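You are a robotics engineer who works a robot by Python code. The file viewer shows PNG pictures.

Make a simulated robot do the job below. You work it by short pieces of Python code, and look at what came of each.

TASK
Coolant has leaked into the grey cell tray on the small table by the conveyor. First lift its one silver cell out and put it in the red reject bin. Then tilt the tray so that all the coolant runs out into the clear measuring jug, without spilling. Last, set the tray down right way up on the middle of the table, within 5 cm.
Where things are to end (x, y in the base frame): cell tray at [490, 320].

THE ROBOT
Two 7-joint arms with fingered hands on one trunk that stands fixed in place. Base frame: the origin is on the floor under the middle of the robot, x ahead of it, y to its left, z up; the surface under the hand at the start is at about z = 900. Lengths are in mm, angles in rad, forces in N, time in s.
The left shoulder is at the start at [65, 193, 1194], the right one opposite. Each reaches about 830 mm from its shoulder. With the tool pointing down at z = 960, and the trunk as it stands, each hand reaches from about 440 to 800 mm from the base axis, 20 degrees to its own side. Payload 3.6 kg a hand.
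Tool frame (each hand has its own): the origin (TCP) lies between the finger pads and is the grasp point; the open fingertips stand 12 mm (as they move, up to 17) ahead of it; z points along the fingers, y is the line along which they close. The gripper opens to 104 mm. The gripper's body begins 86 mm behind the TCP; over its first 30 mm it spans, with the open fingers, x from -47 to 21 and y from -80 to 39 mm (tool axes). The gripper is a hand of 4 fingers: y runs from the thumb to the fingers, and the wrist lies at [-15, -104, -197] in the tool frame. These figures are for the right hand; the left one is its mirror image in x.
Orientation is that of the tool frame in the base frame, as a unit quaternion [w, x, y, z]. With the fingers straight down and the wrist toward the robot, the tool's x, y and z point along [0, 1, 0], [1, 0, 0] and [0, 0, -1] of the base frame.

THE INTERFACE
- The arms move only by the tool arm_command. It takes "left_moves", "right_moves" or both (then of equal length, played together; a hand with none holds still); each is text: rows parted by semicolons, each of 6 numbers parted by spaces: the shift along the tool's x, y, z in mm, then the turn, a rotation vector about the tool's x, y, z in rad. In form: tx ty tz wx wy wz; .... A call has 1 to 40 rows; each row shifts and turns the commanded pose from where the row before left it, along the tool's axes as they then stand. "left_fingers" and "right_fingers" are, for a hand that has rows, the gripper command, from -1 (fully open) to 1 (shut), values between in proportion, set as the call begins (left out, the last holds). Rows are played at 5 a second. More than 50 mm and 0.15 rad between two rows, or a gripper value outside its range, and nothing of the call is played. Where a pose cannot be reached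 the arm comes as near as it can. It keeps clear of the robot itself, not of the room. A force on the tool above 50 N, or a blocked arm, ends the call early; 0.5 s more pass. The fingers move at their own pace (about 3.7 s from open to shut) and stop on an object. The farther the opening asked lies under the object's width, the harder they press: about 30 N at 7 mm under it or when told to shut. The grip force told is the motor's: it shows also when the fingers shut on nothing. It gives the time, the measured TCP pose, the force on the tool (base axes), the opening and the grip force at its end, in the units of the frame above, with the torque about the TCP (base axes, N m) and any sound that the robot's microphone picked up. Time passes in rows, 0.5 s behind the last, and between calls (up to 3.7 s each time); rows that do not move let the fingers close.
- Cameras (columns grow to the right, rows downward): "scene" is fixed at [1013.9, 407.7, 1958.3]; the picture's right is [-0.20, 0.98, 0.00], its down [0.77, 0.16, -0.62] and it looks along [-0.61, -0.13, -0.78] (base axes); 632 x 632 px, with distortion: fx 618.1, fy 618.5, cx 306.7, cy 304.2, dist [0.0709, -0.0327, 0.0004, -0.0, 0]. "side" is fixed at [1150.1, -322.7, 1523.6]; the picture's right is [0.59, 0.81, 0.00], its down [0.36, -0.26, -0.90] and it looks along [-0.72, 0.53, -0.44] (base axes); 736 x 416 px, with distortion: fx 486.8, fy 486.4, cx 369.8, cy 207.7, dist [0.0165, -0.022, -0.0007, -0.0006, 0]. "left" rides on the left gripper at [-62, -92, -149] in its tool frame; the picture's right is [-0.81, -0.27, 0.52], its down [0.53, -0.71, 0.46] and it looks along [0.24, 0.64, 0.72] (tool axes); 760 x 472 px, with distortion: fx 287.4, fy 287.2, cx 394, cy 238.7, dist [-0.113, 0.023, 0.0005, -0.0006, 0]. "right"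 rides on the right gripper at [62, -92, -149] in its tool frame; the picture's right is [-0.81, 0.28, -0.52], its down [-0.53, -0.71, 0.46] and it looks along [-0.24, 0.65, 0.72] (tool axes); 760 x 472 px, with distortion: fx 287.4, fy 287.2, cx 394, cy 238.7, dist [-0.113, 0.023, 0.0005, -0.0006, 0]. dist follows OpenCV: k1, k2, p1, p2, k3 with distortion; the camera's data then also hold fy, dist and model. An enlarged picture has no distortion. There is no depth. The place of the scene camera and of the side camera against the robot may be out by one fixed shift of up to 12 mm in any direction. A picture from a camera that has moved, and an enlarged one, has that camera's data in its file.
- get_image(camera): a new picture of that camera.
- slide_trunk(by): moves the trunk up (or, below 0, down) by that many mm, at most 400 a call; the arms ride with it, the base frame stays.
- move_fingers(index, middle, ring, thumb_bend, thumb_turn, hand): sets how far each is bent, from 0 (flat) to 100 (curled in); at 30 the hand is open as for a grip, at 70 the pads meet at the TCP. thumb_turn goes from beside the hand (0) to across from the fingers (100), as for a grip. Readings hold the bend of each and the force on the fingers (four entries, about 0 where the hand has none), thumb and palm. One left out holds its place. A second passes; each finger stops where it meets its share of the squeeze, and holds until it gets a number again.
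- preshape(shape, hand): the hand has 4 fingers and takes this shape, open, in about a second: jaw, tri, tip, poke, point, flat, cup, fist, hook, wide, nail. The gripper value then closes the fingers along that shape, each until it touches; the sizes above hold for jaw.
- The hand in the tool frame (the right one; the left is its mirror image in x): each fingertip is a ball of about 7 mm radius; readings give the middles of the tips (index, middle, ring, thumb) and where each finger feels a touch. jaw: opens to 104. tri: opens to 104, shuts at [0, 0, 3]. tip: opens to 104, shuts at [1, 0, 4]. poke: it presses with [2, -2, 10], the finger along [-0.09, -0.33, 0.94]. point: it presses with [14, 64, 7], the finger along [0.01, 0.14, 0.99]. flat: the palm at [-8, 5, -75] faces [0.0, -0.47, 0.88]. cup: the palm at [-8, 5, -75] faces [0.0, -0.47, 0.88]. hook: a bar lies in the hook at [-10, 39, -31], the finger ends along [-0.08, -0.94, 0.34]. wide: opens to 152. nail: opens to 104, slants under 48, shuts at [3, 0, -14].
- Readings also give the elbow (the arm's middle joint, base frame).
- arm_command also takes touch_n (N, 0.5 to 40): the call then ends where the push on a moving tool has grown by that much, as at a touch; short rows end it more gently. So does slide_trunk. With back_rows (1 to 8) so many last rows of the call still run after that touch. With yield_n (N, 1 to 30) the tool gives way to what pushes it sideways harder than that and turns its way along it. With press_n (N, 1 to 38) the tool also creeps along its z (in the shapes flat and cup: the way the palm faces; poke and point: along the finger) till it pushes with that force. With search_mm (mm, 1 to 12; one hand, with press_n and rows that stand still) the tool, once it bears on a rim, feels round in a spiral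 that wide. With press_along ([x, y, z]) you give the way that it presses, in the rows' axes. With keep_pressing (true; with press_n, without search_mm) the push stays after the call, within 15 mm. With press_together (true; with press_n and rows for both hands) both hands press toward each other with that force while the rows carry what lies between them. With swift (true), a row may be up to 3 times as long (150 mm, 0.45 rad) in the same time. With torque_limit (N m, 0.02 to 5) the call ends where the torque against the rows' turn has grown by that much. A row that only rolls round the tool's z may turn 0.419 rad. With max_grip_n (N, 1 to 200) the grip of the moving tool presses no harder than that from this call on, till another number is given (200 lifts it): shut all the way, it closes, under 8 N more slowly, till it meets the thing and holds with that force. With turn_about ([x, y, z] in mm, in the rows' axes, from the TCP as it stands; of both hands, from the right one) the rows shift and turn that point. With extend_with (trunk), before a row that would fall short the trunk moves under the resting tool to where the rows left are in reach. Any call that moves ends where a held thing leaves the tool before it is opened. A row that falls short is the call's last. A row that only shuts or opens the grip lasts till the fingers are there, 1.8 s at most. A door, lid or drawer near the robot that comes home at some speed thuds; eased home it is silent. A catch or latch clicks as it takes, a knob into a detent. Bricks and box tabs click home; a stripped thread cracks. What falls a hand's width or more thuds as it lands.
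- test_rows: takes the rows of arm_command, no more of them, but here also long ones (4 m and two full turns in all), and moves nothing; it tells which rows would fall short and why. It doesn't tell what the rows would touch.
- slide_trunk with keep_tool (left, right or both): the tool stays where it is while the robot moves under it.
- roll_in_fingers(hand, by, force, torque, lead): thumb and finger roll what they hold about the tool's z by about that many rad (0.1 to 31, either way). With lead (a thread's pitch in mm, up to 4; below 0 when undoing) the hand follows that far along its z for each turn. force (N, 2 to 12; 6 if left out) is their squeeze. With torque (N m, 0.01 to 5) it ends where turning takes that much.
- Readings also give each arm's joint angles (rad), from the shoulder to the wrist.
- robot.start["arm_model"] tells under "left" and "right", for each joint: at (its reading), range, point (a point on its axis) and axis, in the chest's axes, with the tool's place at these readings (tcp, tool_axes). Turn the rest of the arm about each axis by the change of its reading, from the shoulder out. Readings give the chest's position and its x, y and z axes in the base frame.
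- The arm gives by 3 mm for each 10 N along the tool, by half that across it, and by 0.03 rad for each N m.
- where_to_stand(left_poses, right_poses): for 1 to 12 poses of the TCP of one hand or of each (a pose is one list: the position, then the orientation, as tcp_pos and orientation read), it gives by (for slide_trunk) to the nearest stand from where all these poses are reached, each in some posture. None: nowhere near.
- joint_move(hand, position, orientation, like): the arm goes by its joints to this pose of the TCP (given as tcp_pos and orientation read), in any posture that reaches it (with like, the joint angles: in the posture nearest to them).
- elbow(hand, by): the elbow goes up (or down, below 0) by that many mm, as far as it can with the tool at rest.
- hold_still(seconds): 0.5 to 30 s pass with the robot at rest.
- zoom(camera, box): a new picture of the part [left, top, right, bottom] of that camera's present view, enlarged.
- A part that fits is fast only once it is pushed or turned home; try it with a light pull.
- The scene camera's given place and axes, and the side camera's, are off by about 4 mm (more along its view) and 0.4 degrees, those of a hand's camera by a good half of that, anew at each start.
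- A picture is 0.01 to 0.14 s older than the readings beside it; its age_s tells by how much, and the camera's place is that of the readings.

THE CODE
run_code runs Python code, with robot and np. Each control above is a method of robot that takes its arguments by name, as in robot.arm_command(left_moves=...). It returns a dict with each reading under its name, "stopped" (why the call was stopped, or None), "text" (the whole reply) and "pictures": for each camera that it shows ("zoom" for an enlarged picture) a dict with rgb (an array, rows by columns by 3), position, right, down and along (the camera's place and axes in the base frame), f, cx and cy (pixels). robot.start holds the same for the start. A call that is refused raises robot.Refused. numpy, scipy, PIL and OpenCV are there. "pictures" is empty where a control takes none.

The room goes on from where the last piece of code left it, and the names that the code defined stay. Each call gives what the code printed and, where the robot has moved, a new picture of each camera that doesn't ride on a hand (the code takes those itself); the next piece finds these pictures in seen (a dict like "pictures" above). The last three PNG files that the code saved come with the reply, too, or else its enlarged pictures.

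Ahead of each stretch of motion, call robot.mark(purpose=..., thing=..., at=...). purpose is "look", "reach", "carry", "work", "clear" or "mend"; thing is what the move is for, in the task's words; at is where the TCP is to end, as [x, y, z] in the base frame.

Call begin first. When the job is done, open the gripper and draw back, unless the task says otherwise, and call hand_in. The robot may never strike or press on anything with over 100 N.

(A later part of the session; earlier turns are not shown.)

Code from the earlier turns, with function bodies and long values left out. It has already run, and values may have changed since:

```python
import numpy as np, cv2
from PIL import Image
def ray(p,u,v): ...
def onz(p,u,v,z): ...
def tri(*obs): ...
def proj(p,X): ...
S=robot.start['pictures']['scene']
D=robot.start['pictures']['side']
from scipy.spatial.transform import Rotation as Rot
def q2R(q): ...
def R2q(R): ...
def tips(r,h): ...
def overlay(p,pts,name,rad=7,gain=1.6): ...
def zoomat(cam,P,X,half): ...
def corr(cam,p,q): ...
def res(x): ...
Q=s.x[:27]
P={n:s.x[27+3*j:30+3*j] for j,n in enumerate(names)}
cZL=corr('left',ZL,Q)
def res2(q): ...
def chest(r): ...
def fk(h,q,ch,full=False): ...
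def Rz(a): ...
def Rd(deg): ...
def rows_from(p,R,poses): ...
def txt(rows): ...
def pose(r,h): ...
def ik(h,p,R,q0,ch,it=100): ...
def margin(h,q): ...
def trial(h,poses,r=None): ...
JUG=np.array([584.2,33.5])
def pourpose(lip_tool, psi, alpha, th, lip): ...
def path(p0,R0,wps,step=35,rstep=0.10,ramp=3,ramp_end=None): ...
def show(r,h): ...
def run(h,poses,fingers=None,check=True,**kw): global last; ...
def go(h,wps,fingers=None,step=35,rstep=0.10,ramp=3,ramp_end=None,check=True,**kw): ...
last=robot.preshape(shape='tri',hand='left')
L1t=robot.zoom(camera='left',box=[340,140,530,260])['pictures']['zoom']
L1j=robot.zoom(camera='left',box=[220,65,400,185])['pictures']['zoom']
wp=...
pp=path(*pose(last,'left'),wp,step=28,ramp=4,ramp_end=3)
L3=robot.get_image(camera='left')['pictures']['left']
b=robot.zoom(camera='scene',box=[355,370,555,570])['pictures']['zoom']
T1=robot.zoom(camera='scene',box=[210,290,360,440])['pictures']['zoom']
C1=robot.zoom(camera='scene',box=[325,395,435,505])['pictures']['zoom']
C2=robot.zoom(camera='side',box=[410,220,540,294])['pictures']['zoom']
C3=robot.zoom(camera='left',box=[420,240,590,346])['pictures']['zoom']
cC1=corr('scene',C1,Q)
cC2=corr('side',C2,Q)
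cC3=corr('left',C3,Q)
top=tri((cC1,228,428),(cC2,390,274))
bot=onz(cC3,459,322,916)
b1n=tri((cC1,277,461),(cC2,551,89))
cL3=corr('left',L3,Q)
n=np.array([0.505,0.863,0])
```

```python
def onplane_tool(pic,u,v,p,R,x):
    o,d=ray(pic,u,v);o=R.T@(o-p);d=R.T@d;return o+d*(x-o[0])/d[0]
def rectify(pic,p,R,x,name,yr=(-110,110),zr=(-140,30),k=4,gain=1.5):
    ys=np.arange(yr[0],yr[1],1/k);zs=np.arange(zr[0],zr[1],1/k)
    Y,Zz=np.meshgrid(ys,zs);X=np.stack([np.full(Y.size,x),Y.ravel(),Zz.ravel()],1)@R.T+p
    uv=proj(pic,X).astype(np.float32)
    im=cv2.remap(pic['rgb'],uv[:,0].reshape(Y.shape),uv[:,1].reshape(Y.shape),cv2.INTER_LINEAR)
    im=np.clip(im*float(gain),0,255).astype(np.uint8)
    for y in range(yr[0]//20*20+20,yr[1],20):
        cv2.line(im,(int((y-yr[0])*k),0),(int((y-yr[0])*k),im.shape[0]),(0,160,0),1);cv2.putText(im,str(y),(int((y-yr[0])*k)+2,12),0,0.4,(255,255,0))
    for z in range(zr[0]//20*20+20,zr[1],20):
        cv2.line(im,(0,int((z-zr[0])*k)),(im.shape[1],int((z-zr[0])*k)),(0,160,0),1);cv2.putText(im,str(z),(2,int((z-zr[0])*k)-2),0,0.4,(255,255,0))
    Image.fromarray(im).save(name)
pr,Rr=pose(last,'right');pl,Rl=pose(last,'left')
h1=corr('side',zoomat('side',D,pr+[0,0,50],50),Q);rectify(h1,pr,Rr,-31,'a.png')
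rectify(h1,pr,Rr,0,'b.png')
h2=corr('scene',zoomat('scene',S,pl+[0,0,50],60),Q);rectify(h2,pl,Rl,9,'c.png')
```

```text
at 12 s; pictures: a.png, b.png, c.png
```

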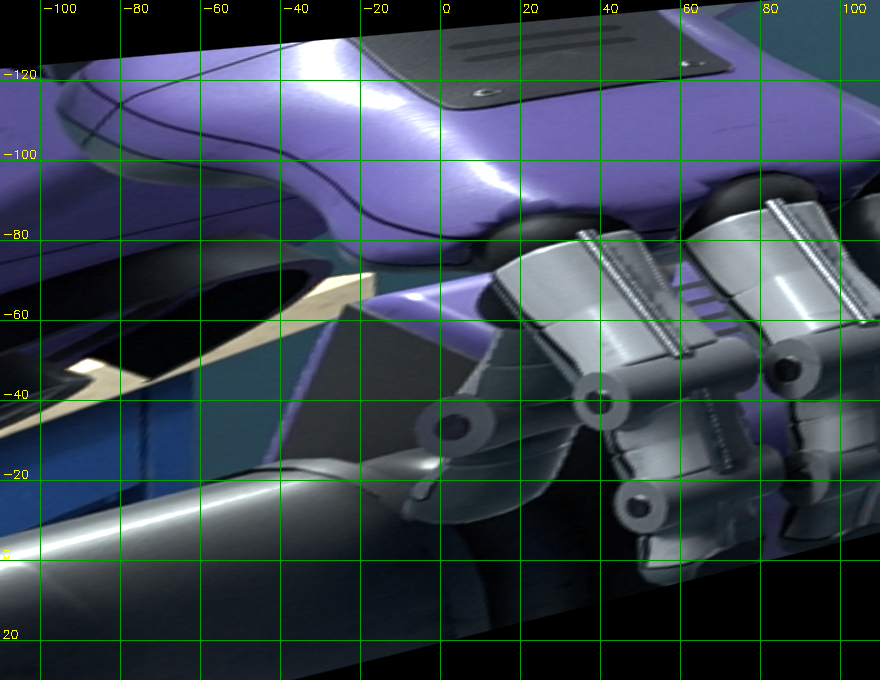

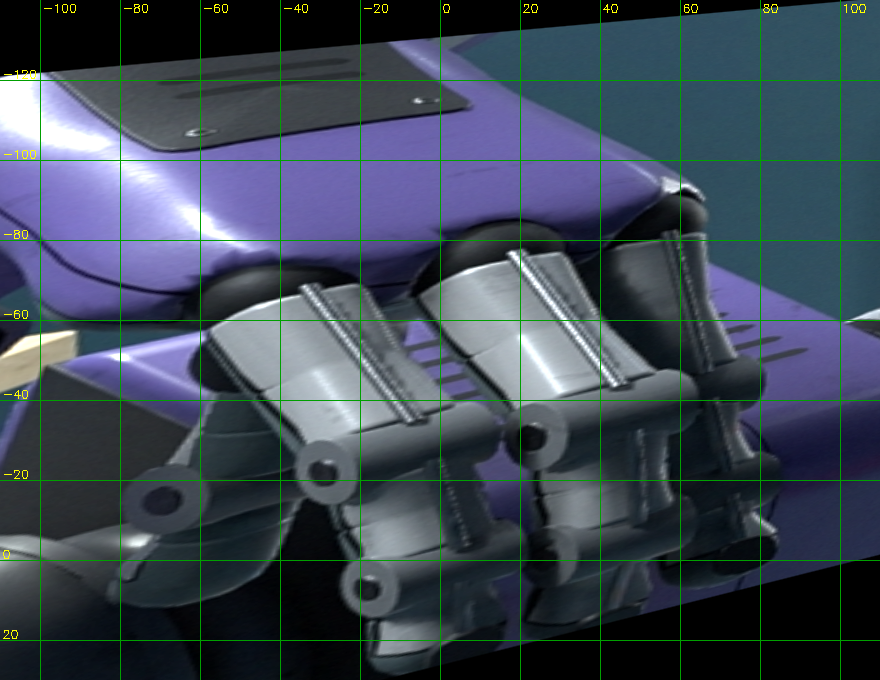

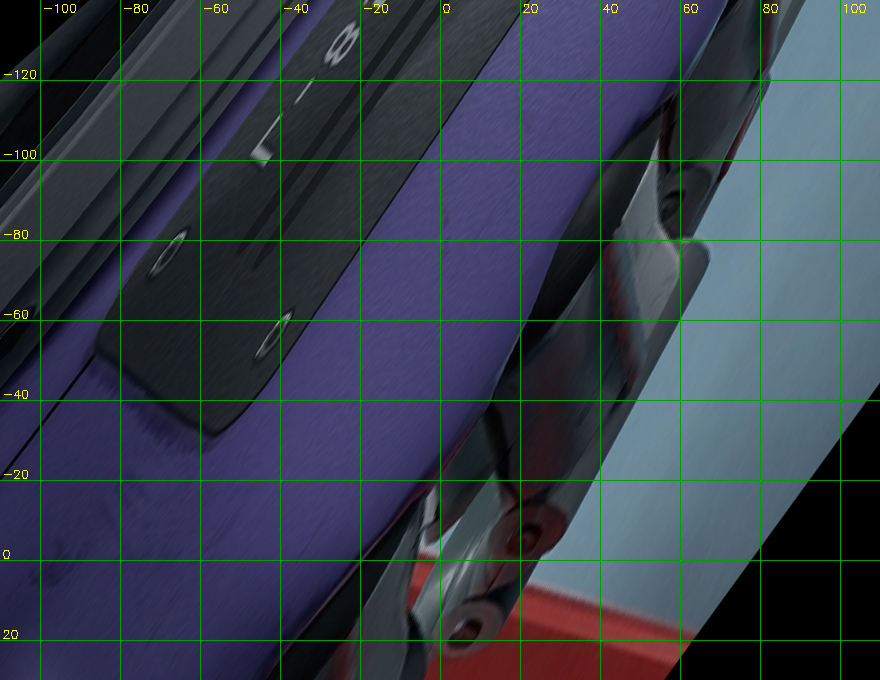

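```python
CC=np.array([497.5,433.3,918]);YAW=69
hv=np.array([np.cos(np.radians(YAW)),np.sin(np.radians(YAW)),0]);xv=Rd(YAW)[:,0]
def Rt(t): return Rot.from_rotvec(np.cross(hv,[0,0,1])*np.radians(t)).as_matrix()@Rd(YAW)
print(Rt(12))
def cp(dh,z): return np.array([*(CC+hv*dh-xv*2)[:2],z])
wp=[(cp(-22,1065),Rot.from_rotvec([0,0,-0.2]).as_matrix()@Rt(10)),(cp(-14,1010),Rt(13)),(cp(-7,962),Rt(13))]
c=trial('left',path(*pose(last,'left'),wp,rstep=0.11)+[(cp(-4,928),Rt(13)),(cp(-12,914),Rt(0)),(cp(-20,1070),Rt(0)),([520,555,1070],Rd(-30)),([520,555,917],Rd(-30))],last);print(c)
assert c.startswith('every')
robot.mark(purpose='mend',thing='silver cell',at=cp(-12,914).round().tolist())
last=robot.preshape(shape='jaw',hand='left')
go('left',wp,fingers=0.03,rstep=0.11)
L4=robot.get_image(camera='left')['pictures']['left']
a=zoomat('left',L4,CC+[0,0,15],80);overlay(corr('left',a,Q),[top[0],bot+[0,0,2]],'a.png',rad=18,gain=1.4)
b=zoomat('side',D,CC+[0,0,40],45);overlay(corr('side',b,Q),tips(last,'left'),'b.png',gain=1.4)
```

```text
[[-0.934  0.351  0.075]
 [ 0.358  0.913  0.194]
 [-0.     0.208 -0.978]]
every row is in reach
t 18.0 stopped None
   tcp_pos [497.7, 425.3, 961.2]
   orientation [0.02, 0.182, 0.977, 0.112]
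   force [0.0, 0.6, 0.8]
   moment [-0.02, -0.03, -0.03]
   grip_width 50.9
   gripper_force 0.2
   bend [51.0, 50.0, 51.0, 51.0, 100.0]
   finger forces [0.1, 0.1, 0.0, 0.1, 0.0, 0.1]
   fingertips [[-6.2, 32.2, 4.6], [11.0, 32.9, 3.1], [27.2, 32.7, 1.8], [0.1, -33.2, 2.8]]
   joint angles [-0.417, 2.276, 0.387, 1.95, 1.007, -1.365, 2.313]
   elbow [242.7, 422.4, 1310.6]
  chest [47.1, -0.1, 1203.3] ["left joints allow a turn about the tool's z of: [6.283, -1.396]"]
at 18 s; pictures: scene, side, a.png, b.png
```

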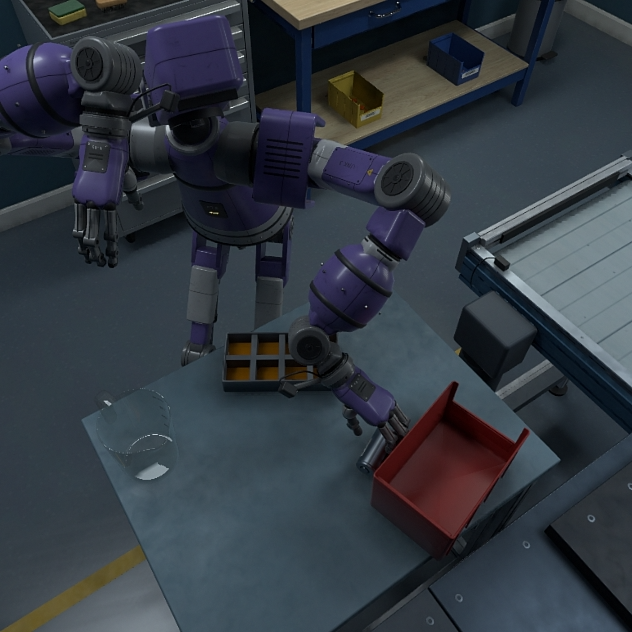

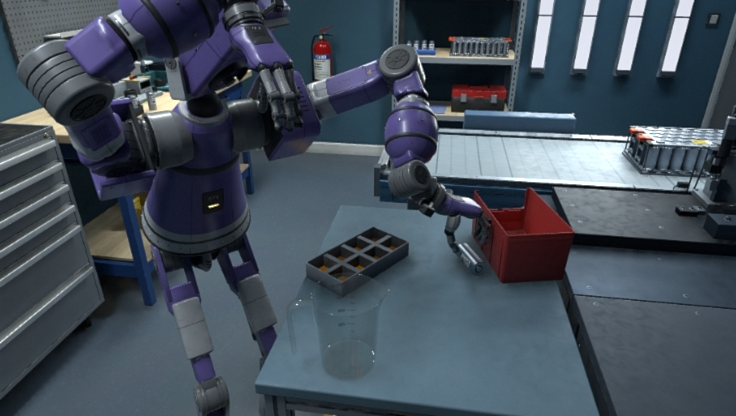

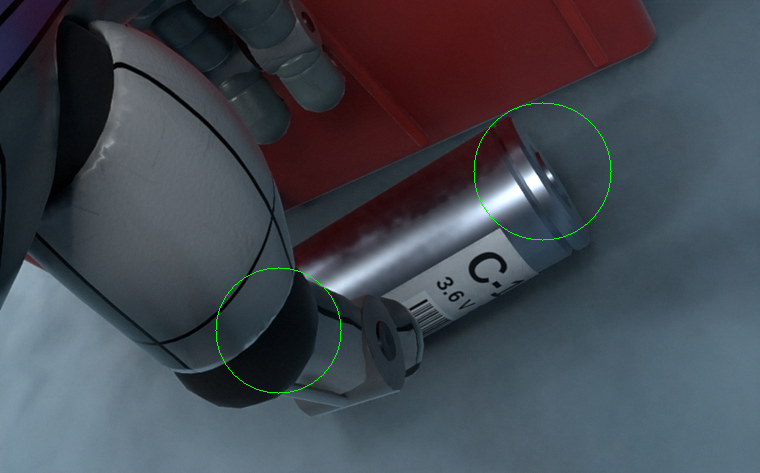

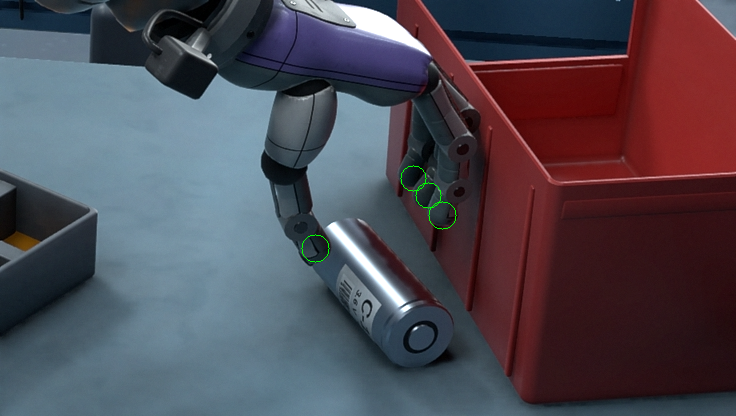

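```python
go('left',[(cp(-4,935),Rt(13)),(cp(-5,924),Rt(9)),(cp(-11,913),Rt(0))],step=12,rstep=0.05,ramp=1,touch_n=4)
L4=robot.get_image(camera='left')['pictures']['left']
a=zoomat('left',L4,CC+[0,0,15],90);overlay(corr('left',a,Q),tips(last,'left'),'a.png',gain=1.4)
b=zoomat('side',D,CC+[0,0,20],40);overlay(corr('side',b,Q),tips(last,'left'),'b.png',gain=1.4)
c=zoomat('scene',S,CC+[0,0,30],55);overlay(corr('scene',c,Q),tips(last,'left'),'c.png',gain=1.4)
```

```text
t 20.7 stopped None
   tcp_pos [491.1, 423.3, 914.1]
   orientation [-0.001, 0.181, 0.983, -0.002]
   force [0.5, -0.9, 0.0]
   moment [0.0, 0.04, 0.02]
   grip_width 50.7
   gripper_force 0.1
   bend [51.0, 51.0, 51.0, 51.0, 100.0]
   finger forces [0.0, 0.1, 0.0, 0.1, 0.0, 0.1]
   fingertips [[-6.2, 32.2, 4.6], [11.0, 32.9, 3.1], [27.2, 32.7, 1.8], [0.1, -33.2, 2.8]]
   joint angles [-0.49, 2.194, 0.419, 1.847, 1.122, -1.182, 2.171]
   elbow [236.7, 439.2, 1284.9]
  chest [47.2, -0.2, 1203.3] ["left joints allow a turn about the tool's z of: [6.283, -1.92]"]
at 21 s; pictures: scene, side, a.png, b.png, c.png
```

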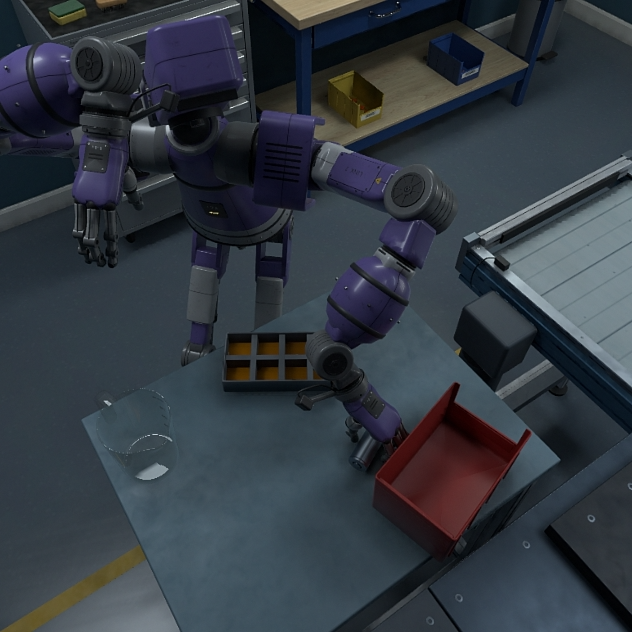

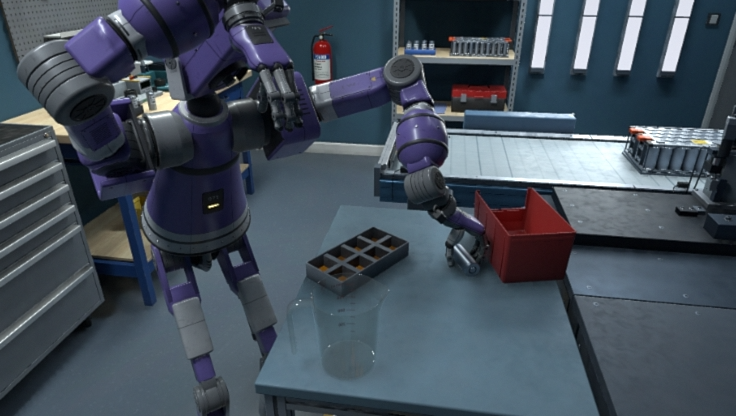

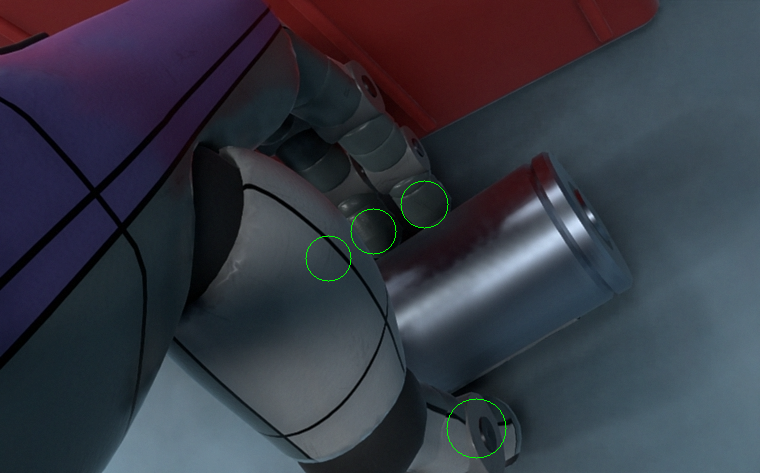

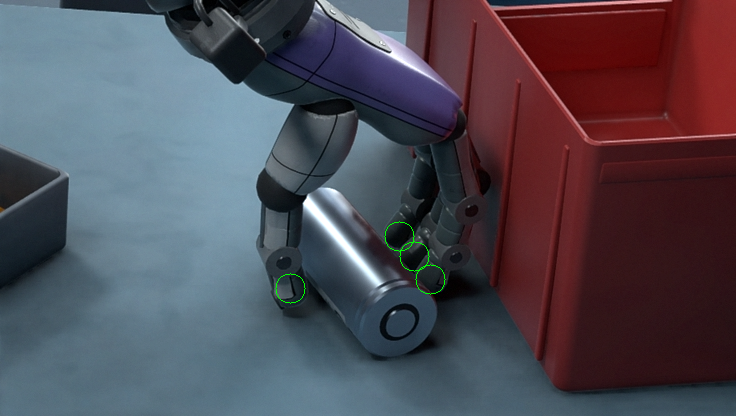

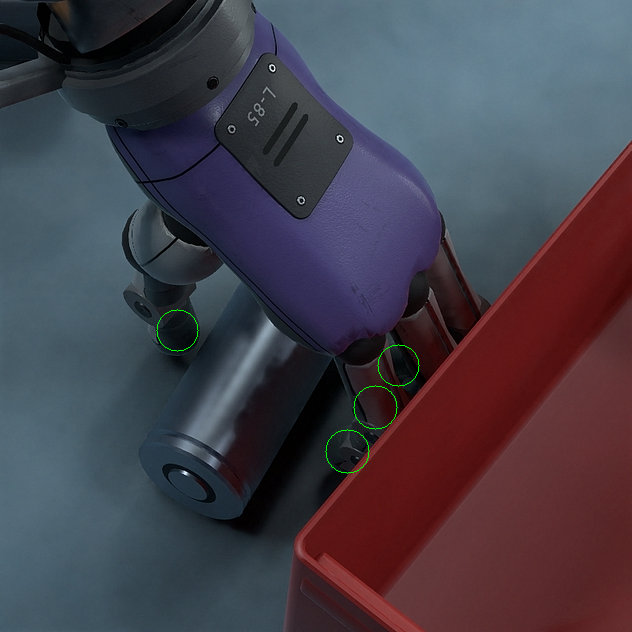

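```python
p,R=pose(last,'left')
run('left',[(p,R)],fingers=1,max_grip_n=28)
G1=robot.zoom(camera='left',box=[300,190,590,370])['pictures']['zoom']
robot.mark(purpose='carry',thing='silver cell',at=[526,560,918])
p,R=pose(last,'left')
pp=path(p,R,[(p-hv*12+[0,0,30],Rd(YAW))],step=14,ramp=2)
run('left',pp+[pp[-1]]*3)
G2=robot.zoom(camera='left',box=[300,190,590,370])['pictures']['zoom']
b=zoomat('side',D,CC+[0,0,30],40)
```

```text
t 23.0 stopped None
   tcp_pos [491.4, 422.7, 913.6]
   orientation [-0.001, 0.181, 0.983, -0.001]
   force [-0.9, 0.3, 0.0]
   moment [0.03, 0.01, 0.03]
   grip_width 21.6
   gripper_force 28.4
   bend [63.0, 64.0, 65.0, 55.0, 100.0]
   finger forces [19.0, 9.9, 1.3, 0.1, 25.8, 0.0]
   fingertips [[0.3, 16.3, 3.0], [11.0, 13.7, 3.9], [28.0, 13.6, -0.2], [-1.1, -25.7, 3.2]]
   joint angles [-0.494, 2.196, 0.419, 1.845, 1.121, -1.18, 2.175]
   elbow [236.7, 439.2, 1284.9]
  chest [47.3, -0.0, 1203.3] ["left joints allow a turn about the tool's z of: [6.283, -1.92]", 'left_touch: [[0.6, 13.4, 2.2], [9.8, 11.3, 2.3], [26.9, 8.7, -3.0], [-1.7, -22.0, -1.1]]']
t 24.9 stopped None
   tcp_pos [491.2, 411.9, 945.6]
   orientation [-0.001, 0.181, 0.983, -0.001]
   force [0.1, 0.7, -3.1]
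   moment [-0.02, -0.05, 0.02]
   grip_width 18.5
   gripper_force 28.3
   bend [64.0, 64.0, 64.0, 55.0, 100.0]
   finger forces [16.5, 8.8, 4.3, 0.0, 27.3, 0.1]
   fingertips [[-7.6, 15.0, 4.4], [11.0, 13.7, 3.9], [26.6, 15.8, 0.1], [-1.1, -25.7, 3.2]]
   joint angles [-0.407, 2.196, 0.429, 1.89, 1.175, -1.244, 2.142]
   elbow [227.5, 438.7, 1299.6]
  chest [47.3, -0.0, 1203.3] ["left joints allow a turn about the tool's z of: [1.222, -1.745]", 'left_touch: [[-9.2, 11.0, 2.5], [9.9, 10.1, 2.9], [27.2, 11.1, -2.2], [-1.2, -23.2, -1.8]]']
at 25 s; pictures: scene, side, 121_zoom.png, 124_zoom.png, 125_zoom.png
```

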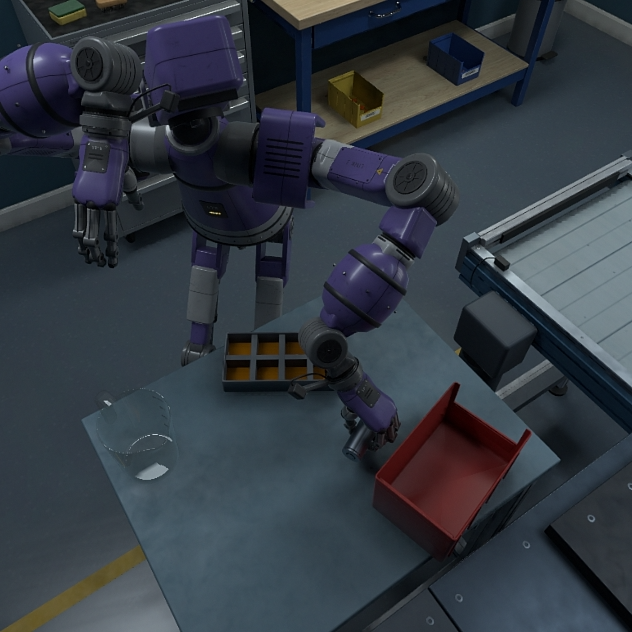

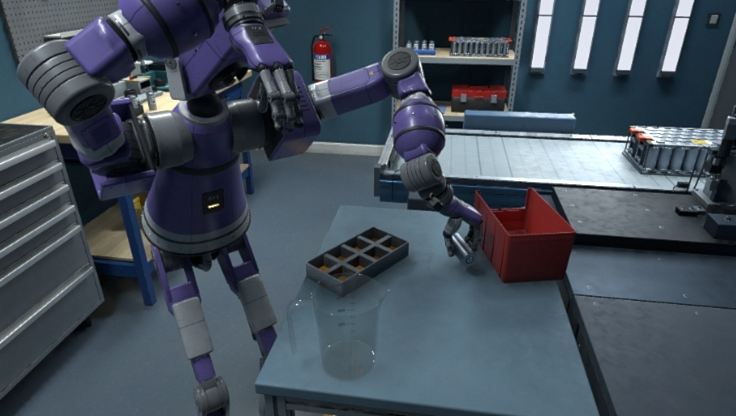

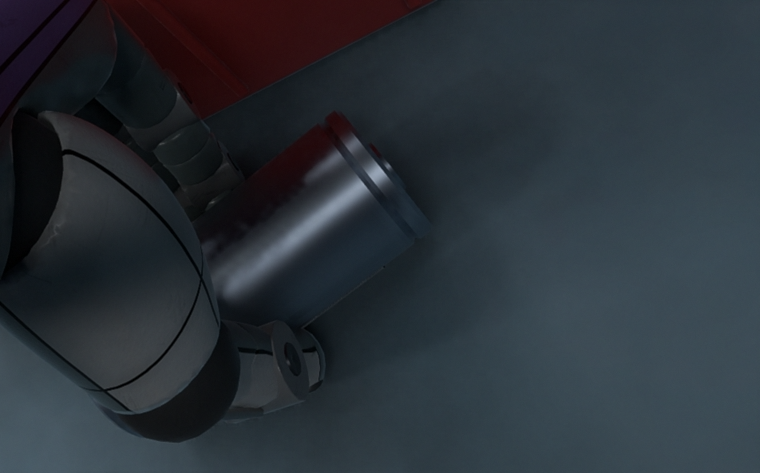

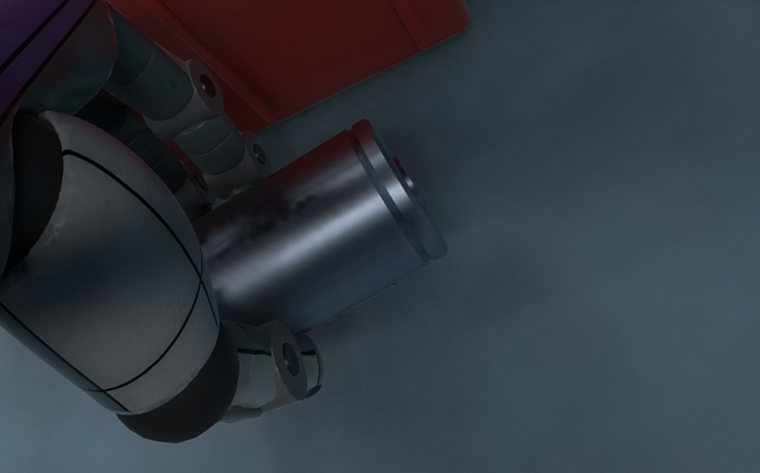

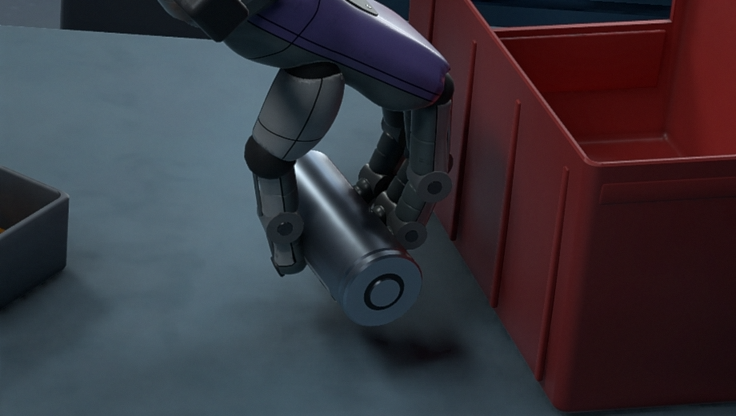

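```python
cS=corr('scene',seen['scene'],Q)
bc=[onz(cS,u,v,1023.5) for u,v in ((375,477),(454,540),(456,384),(531,432))];BC=np.mean(bc,0);print(np.array(bc),BC)
tg=BC[:2]+np.array([0.863,-0.505])*12-np.array([0.505,0.863])*6
wp=[([484,402,1010],Rd(66)),([485,420,1062],Rd(52)),([505,490,1070],Rd(15)),([tg[0]-3,tg[1]-5,1058],Rd(-18)),([*tg,1005],Rd(-27)),([*tg,935],Rd(-27))]
pp=path(*pose(last,'left'),wp,step=22,rstep=0.09,ramp=3);print(len(pp),np.array([x[0] for x in pp]).round().tolist())
run('left',pp)
L5=robot.get_image(camera='left')['pictures']['left'];Image.fromarray(L5['rgb']).save('a.png')
b=robot.zoom(camera='scene',box=[355,370,555,570])['pictures']['zoom'];Image.fromarray(b['rgb']).save('b.png')
```

```text
[[ 594.258  435.305 1023.5  ]
 [ 665.726  561.685 1023.5  ]
 [ 396.512  551.901 1023.5  ]
 [ 463.628  676.869 1023.5  ]] [ 530.031  556.44  1023.5  ]
28 [[490.0, 410.0, 951.0], [488.0, 407.0, 962.0], [486.0, 404.0, 979.0], [484.0, 402.0, 1000.0], [484.0, 403.0, 1021.0], [484.0, 410.0, 1045.0], [485.0, 418.0, 1061.0], [486.0, 426.0, 1064.0], [487.0, 436.0, 1066.0], [490.0, 445.0, 1067.0], [493.0, 456.0, 1068.0], [496.0, 466.0, 1069.0], [500.0, 477.0, 1070.0], [503.0, 486.0, 1070.0], [507.0, 495.0, 1070.0], [512.0, 504.0, 1069.0], [517.0, 514.0, 1068.0], [523.0, 523.0, 1066.0], [528.0, 530.0, 1064.0], [532.0, 537.0, 1061.0], [535.0, 541.0, 1057.0], [536.0, 543.0, 1039.0], [537.0, 545.0, 1012.0], [537.0, 545.0, 990.0], [537.0, 545.0, 968.0], [537.0, 545.0, 951.0], [537.0, 545.0, 940.0], [537.0, 545.0, 935.0]]
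t 30.9 stopped None
   tcp_pos [534.8, 544.5, 931.7]
   orientation [-0.001, 0.854, 0.52, 0.001]
   force [-0.6, -0.4, -2.3]
   moment [0.01, -0.04, 0.02]
   grip_width 11.7
   gripper_force 28.3
   bend [70.0, 74.0, 71.0, 62.0, 100.0]
   finger forces [24.0, 4.9, 0.0, 0.0, 27.9, 0.0]
   fingertips [[-5.9, 8.1, 2.4], [11.3, -1.9, -1.8], [27.6, 4.8, -2.2], [-0.6, -12.8, 1.6]]
   joint angles [-0.848, 1.967, 0.791, 0.885, 2.641, -0.897, -1.199]
   elbow [205.9, 473.5, 1213.1]
  chest [47.4, -0.0, 1203.3] ["left joints allow a turn about the tool's z of: [0.175, -1.047]", 'left_touch: [[-8.0, 16.3, -16.2], [14.0, 16.2, -18.0], -, [-1.3, -17.6, -19.8]]']
at 31 s; pictures: scene, side, a.png, b.png
```

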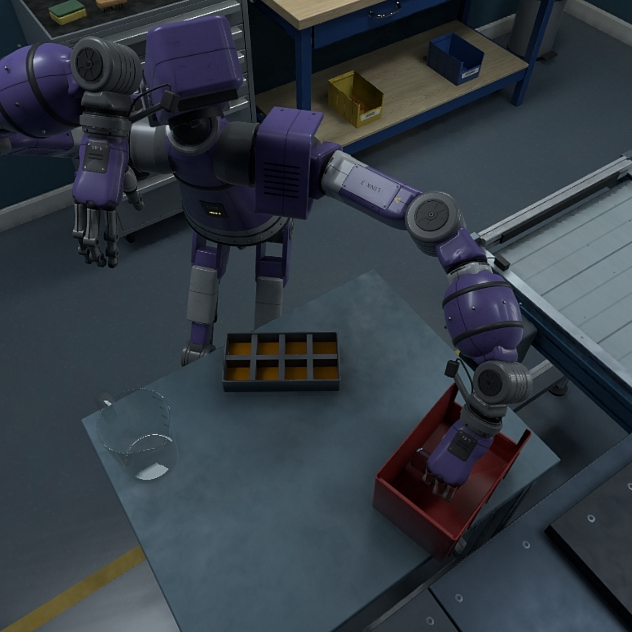

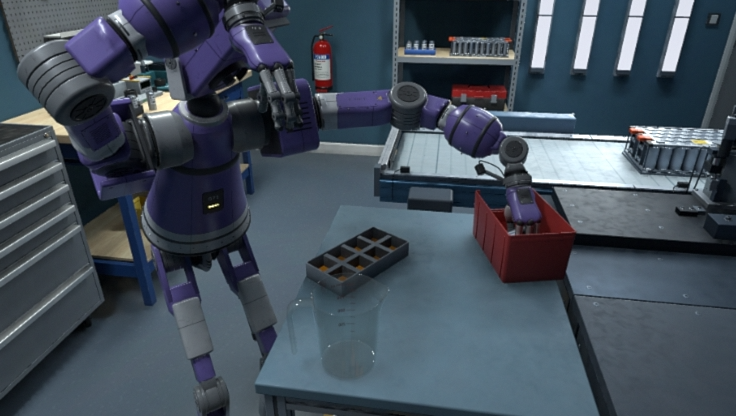

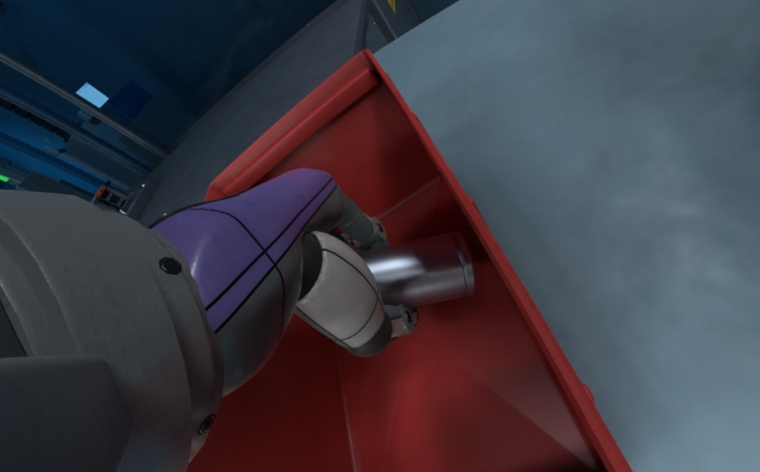

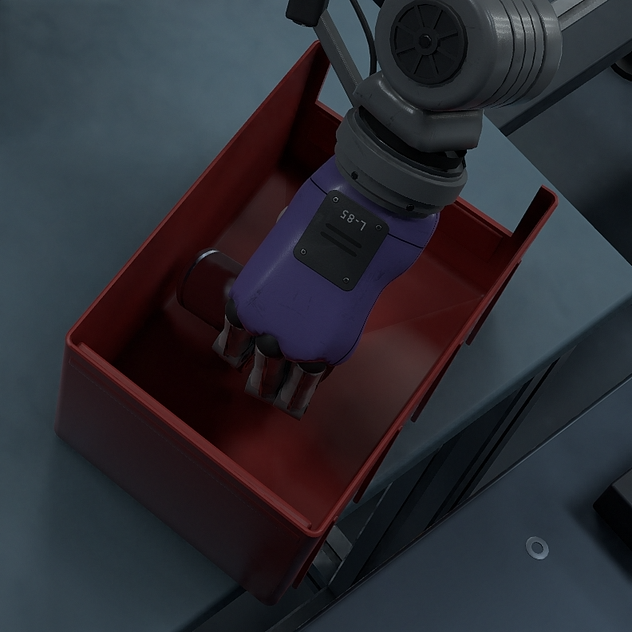

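```python
p,R=pose(last,'left')
go('left',[([p[0],p[1],916],R)],step=6,ramp=1,touch_n=3)
robot.mark(purpose='clear',thing='silver cell',at=[330,600,1130])
p,R=pose(last,'left')
run('left',[(p,R)],fingers=-0.1)
wp=[([p[0],p[1],1000],R),([p[0]-25,p[1]+8,1075],R),([300,610,1130],Rd(0))]
go('left',wp,step=32)
b=robot.zoom(camera='scene',box=[355,370,555,570])['pictures']['zoom'];Image.fromarray(b['rgb']).save('b.png')
```

```text
t 32.2 stopped None
   tcp_pos [536.4, 545.8, 917.6]
   orientation [0.0, 0.855, 0.519, 0.0]
   force [0.3, -0.3, -2.3]
   moment [0.0, -0.02, 0.0]
   grip_width 11.6
   gripper_force 27.6
   bend [70.0, 74.0, 71.0, 62.0, 100.0]
   finger forces [24.0, 5.2, 0.1, 0.0, 28.1, 0.1]
   fingertips [[-5.9, 8.1, 2.4], [11.3, -1.9, -1.8], [27.6, 4.8, -2.2], [-0.6, -12.8, 1.6]]
   joint angles [-0.916, 1.986, 0.815, 0.848, 2.686, -0.888, -1.241]
   elbow [212.6, 473.0, 1201.8]
  chest [47.4, -0.0, 1203.3] ["left joints allow a turn about the tool's z of: [0.175, -1.047]", 'left_touch: [[-8.4, 16.4, -16.3], [13.7, 16.2, -18.0], -, [-2.5, -17.9, -19.8]]']
t 33.9 stopped None
   tcp_pos [536.3, 545.9, 917.9]
   orientation [0.0, 0.855, 0.519, 0.0]
   force [0.5, 0.7, 1.1]
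   moment [-0.01, -0.03, 0.0]
   grip_width 57.5
   gripper_force 0.0
   bend [48.0, 48.0, 48.0, 48.0, 100.0]
   finger forces [0.1, 0.0, 0.1, 0.0, 0.0, 0.0]
   fingertips [[-5.7, 35.8, 4.4], [11.6, 35.3, 4.1], [27.9, 35.8, -0.3], [-0.5, -37.7, 3.0]]
   joint angles [-0.916, 1.986, 0.817, 0.845, 2.686, -0.89, -1.241]
   elbow [212.3, 469.3, 1202.7]
  chest [47.1, -0.1, 1203.3] ["left joints allow a turn about the tool's z of: [0.175, -1.047]"]
t 37.6 stopped None
   tcp_pos [298.4, 608.9, 1130.0]
   orientation [0.002, 0.704, 0.71, 0.001]
   force [0.0, 0.0, 0.2]
   moment [0.01, 0.02, -0.01]
   grip_width 56.9
   gripper_force 0.1
   bend [48.0, 48.0, 48.0, 48.0, 100.0]
   finger forces [0.0, 0.0, 0.0, 0.1, 0.1, 0.0]
   fingertips [[-5.7, 35.8, 4.4], [11.6, 35.3, 4.1], [27.9, 35.8, -0.3], [-0.5, -37.7, 3.0]]
   joint angles [0.206, 1.204, 1.278, 1.56, 1.325, -1.906, -0.379]
   elbow [53.5, 494.8, 1109.7]
  chest [47.2, -0.1, 1203.5] ["left joints allow a turn about the tool's z of: [0.873, -1.396]"]
at 38 s; pictures: scene, side, b.png
```

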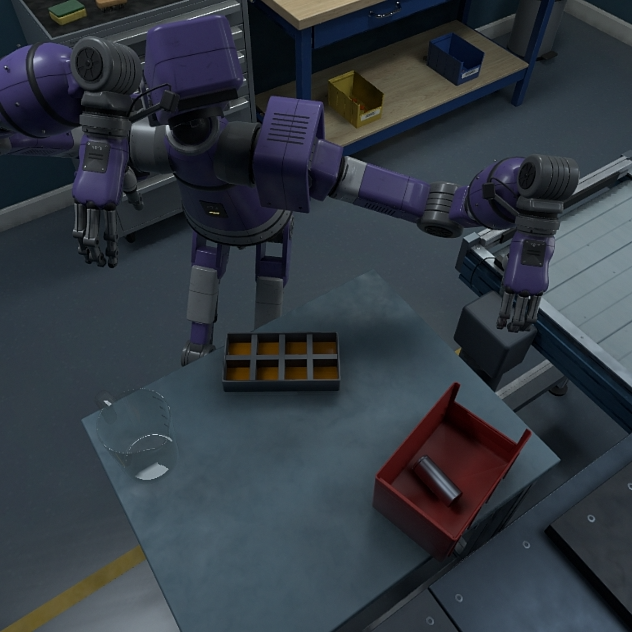

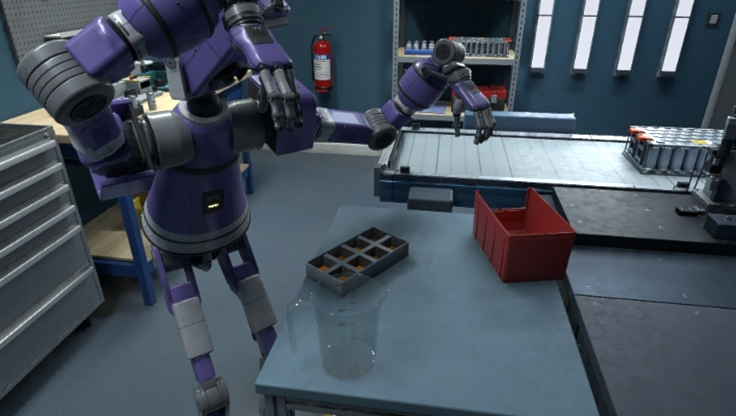

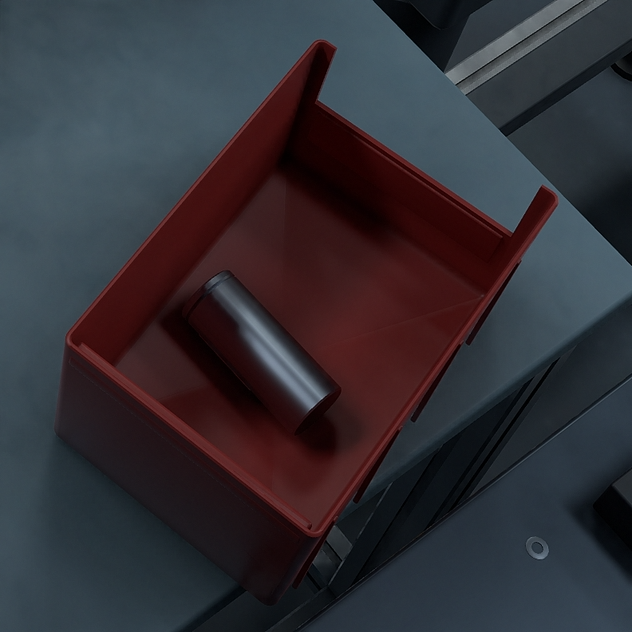

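```python
TC=np.mean([P[k] for k in 'ABCE'],0)
ex=(P['C']+P['E']-P['A']-P['B']);ex[2]=0;ex/=np.linalg.norm(ex);ey=np.array([ex[1],-ex[0],0]);TY=np.degrees(np.arctan2(ey[1],ey[0]));print(TC,ex,ey,TY)
def tf(X): X=np.array(X);return np.array([(X-TC)@ex,(X-TC)@ey,X[2]])
cT1=corr('scene',T1,Q)
# corners of the divider tops
for a_,b_ in (((288,274),(360,217)),((313,273),(340,229)),((288,292),(340,199)),((171,275),(437,159)),((408,272),(287,272))):
    X,e=tri((cT1,*a_),(cZL,*b_));print(tf(X),e)
def topview(pic,z,name,k=3.5,gain=1.8):
    xs=np.arange(-130,130,1/k);ys=np.arange(-70,70,1/k);Xg,Yg=np.meshgrid(xs,ys)
    X=TC*[1,1,0]+[0,0,z]+Xg.ravel()[:,None]*ex+Yg.ravel()[:,None]*ey
    uv=proj(pic,X).astype(np.float32);im=cv2.remap(pic['rgb'],uv[:,0].reshape(Xg.shape),uv[:,1].reshape(Xg.shape),cv2.INTER_LINEAR)
    im=np.clip(im*float(gain),0,255).astype(np.uint8)
    for x in range(-120,130,20):
        for y in range(-60,70,20): cv2.drawMarker(im,(int((x+130)*k),int((y+70)*k)),(0,255,0),0,6)
    return im
Image.fromarray(np.vstack([topview(cT1,934,''),topview(cZL,934,'')])).save('a.png')
th=np.linspace(0,2*np.pi,36,endpoint=False)
overlay(corr('left',L1j,Q),np.stack([JUG[0]+59*np.cos(th),JUG[1]+59*np.sin(th),th*0+1043.6],1),'b.png',rad=1)
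overlay(corr('left',L1t,Q),[P['A'],P['B']],'c.png',rad=1.5)
```

```text
[345.626 223.457 936.891] [-0.215  0.977  0.   ] [0.977 0.215 0.   ] 12.393073737702965
[ -6.657  -7.567 929.509] [0.07747841433212051, 0.07747841433213594]
[  6.266  -6.385 931.446] [1.091639829025231, 1.0916398290251903]
[ -6.464   5.574 934.03 ] [0.07110916355402318, 0.07110916355402089]
[-63.034  -8.715 928.496] [0.6717417644225714, 0.6717417644225875]
[ 49.703  -6.406 932.054] [0.5824062460111143, 0.5824062460112364]
at 38 s; pictures: a.png, b.png, c.png
```

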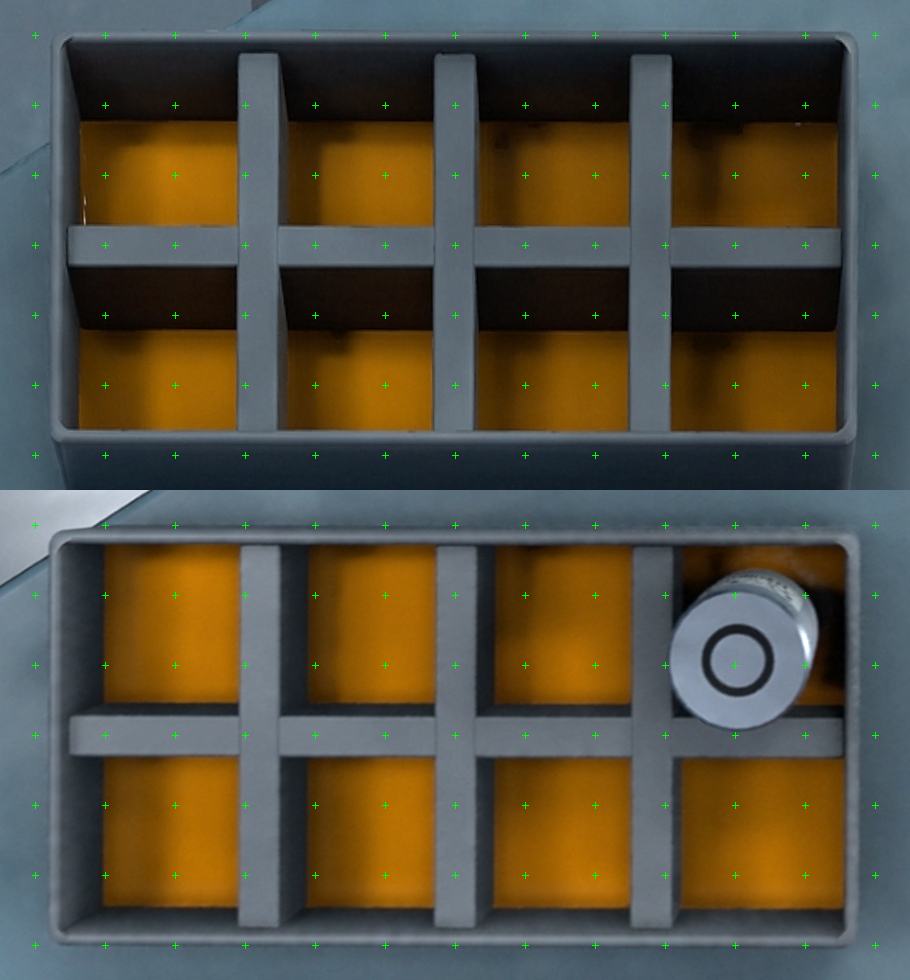

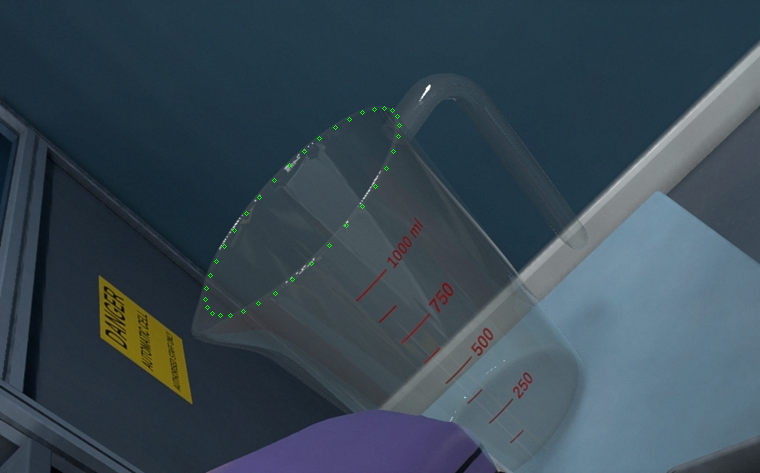

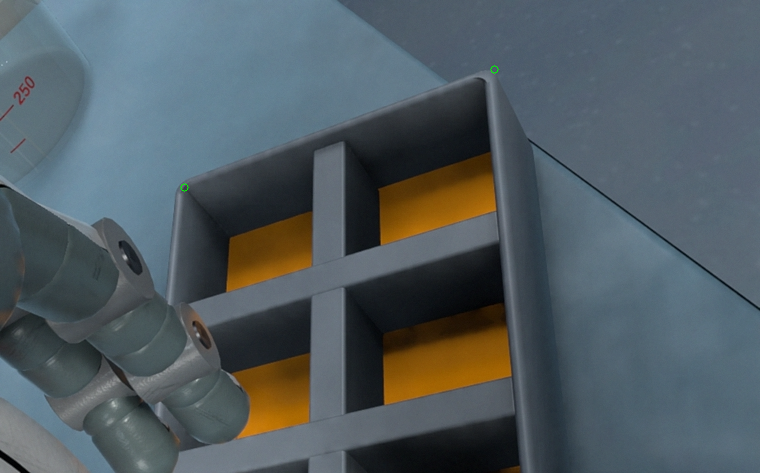

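```python
GY=TY+6
def tw(x,y,z): return TC*[1,1,0]+ex*x+ey*y+[0,0,z]
G=tw(-15,26.7,921);print(G)
wp=[([425,90,1150],Rd(8)),(G+[10,-15,115],Rd(GY-1)),(G+[0,0,42],Rd(GY))]
c=trial('right',path(*pose(last,'right'),wp)+[(G,Rd(GY))],last);print(c);assert c.startswith('every')
robot.mark(purpose='reach',thing='grey cell tray',at=G.round().tolist())
go('right',wp,fingers=-0.62)
R1=robot.get_image(camera='right')['pictures']['right']
tpts=[P[k] for k in 'ABCE']+[tw(x+dx,dy,933) for x in (-56,0,56) for dx in (-6,6) for dy in (-6,6)]
overlay(corr('right',R1,Q),tpts,'a.png',rad=1,gain=1.4)
b=zoomat('side',D,TC+[0,0,20],50);overlay(corr('side',b,Q),tips(last,'right'),'b.png',gain=1.4)
print([tf(x) for x in tips(last,'right')])
```

```text
[374.923 214.537 921.   ]
every row is in reach
t 41.0 stopped None
   tcp_pos [375.8, 214.9, 965.7]
   orientation [0.0, 0.587, 0.81, 0.0]
   force [0.1, -0.4, 0.6]
   moment [0.0, 0.01, 0.01]
   grip_width 84.2
   gripper_force 0.0
   bend [38.0, 38.0, 38.0, 38.0, 98.0]
   finger forces [0.0, 0.1, 0.0, 0.0, 0.0, 0.0]
   fingertips [[5.6, 49.3, 4.8], [-10.9, 48.7, 3.9], [-26.9, 49.5, -0.8], [-0.1, -49.7, 2.8]]
   joint angles [1.983, -0.182, -1.639, 1.785, -2.265, 1.578, -1.475]
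   elbow [366.0, -106.9, 1177.4]
  chest [47.2, -0.1, 1203.1] ["right joints allow a turn about the tool's z of: [0.698, -1.222]"]
[array([ -4.326,  76.126, 960.9  ]), array([-20.803,  77.181, 961.8  ]), array([-36.643,  79.579, 966.5  ]), array([-19.909, -21.806, 962.9  ])]
at 41 s; pictures: scene, side, a.png, b.png
```

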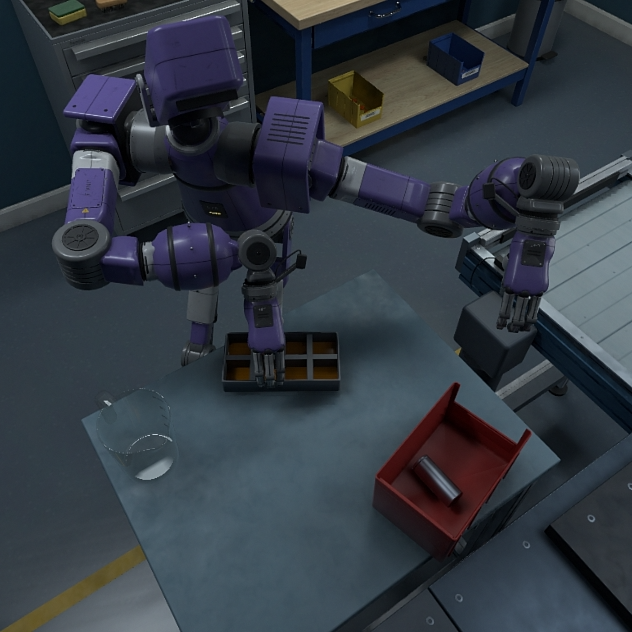

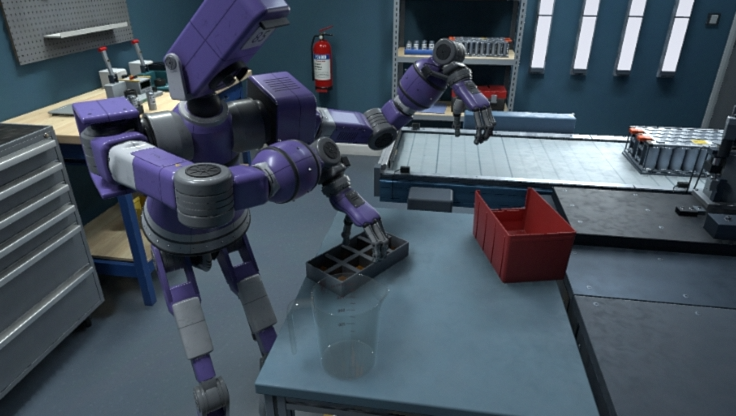

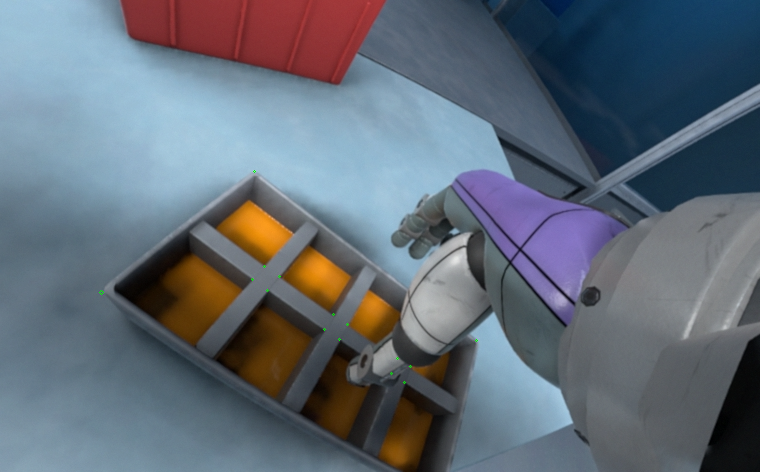

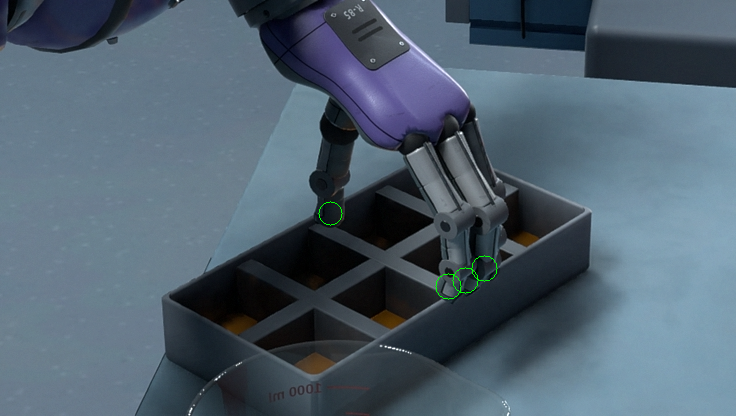

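```python
G=tw(-15.5,26.7,920)
r=go('right',[(G,Rd(GY))],step=9,ramp=1,touch_n=3)
if r['stopped'] is None:
    p,R=pose(last,'right')
    run('right',[(p,R)],fingers=1,max_grip_n=26)
print([tf(x) for x in tips(last,'right')])
R2=robot.get_image(camera='right')['pictures']['right']
overlay(corr('right',R2,Q),tpts,'a.png',rad=1,gain=1.4)
b=zoomat('side',D,TC+[0,0,20],45);overlay(corr('side',b,Q),tpts,'b.png',rad=1,gain=1.4)
c=zoomat('scene',S,TC+[0,0,20],75);overlay(corr('scene',c,Q),tpts,'c.png',rad=1,gain=1.6)
```

```text
t 43.3 stopped None
   tcp_pos [372.5, 215.0, 917.7]
   orientation [-0.001, 0.583, 0.812, -0.001]
   force [0.4, -0.1, 0.1]
   moment [-0.01, -0.04, 0.01]
   grip_width 84.2
   gripper_force 0.0
   bend [38.0, 38.0, 38.0, 38.0, 98.0]
   finger forces [0.1, 0.1, 0.0, 0.0, 0.0, 0.1]
   fingertips [[5.6, 49.3, 4.8], [-10.9, 48.7, 3.9], [-26.9, 49.5, -0.8], [-0.1, -49.7, 2.8]]
   joint angles [1.794, -0.171, -1.663, 1.766, -2.443, 1.593, -1.525]
   elbow [357.7, -111.6, 1120.3]
  chest [46.9, -0.0, 1203.9] ["right joints allow a turn about the tool's z of: [0.698, -1.222]"]
t 45.3 stopped None
   tcp_pos [373.0, 214.7, 917.7]
   orientation [-0.001, 0.582, 0.813, 0.0]
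   force [0.2, -0.2, 0.0]
   moment [0.02, 0.05, 0.1]
   grip_width 55.9
   gripper_force 26.2
   bend [46.0, 47.0, 49.0, 50.0, 100.0]
   finger forces [14.1, 8.1, 3.3, 0.0, 24.8, 0.0]
   fingertips [[6.1, 37.8, 3.7], [-11.0, 37.2, 3.0], [-28.0, 35.5, -0.5], [0.4, -37.3, 3.2]]
   joint angles [1.796, -0.169, -1.662, 1.766, -2.443, 1.592, -1.527]
   elbow [357.7, -111.6, 1120.3]
  chest [47.1, -0.1, 1203.9] ["right joints allow a turn about the tool's z of: [0.698, -1.222]", 'right_touch: [[6.4, 33.7, 4.2], [-10.5, 32.3, 3.9], [-27.3, 30.0, 0.2], [-0.2, -32.3, 3.0]]']
[array([ -4.14 ,  61.734, 913.966]), array([-21.201,  63.048, 914.639]), array([-38.289,  63.262, 918.113]), array([-18.191, -12.259, 914.544])]
at 46 s; pictures: scene, side, a.png, b.png, c.png
```

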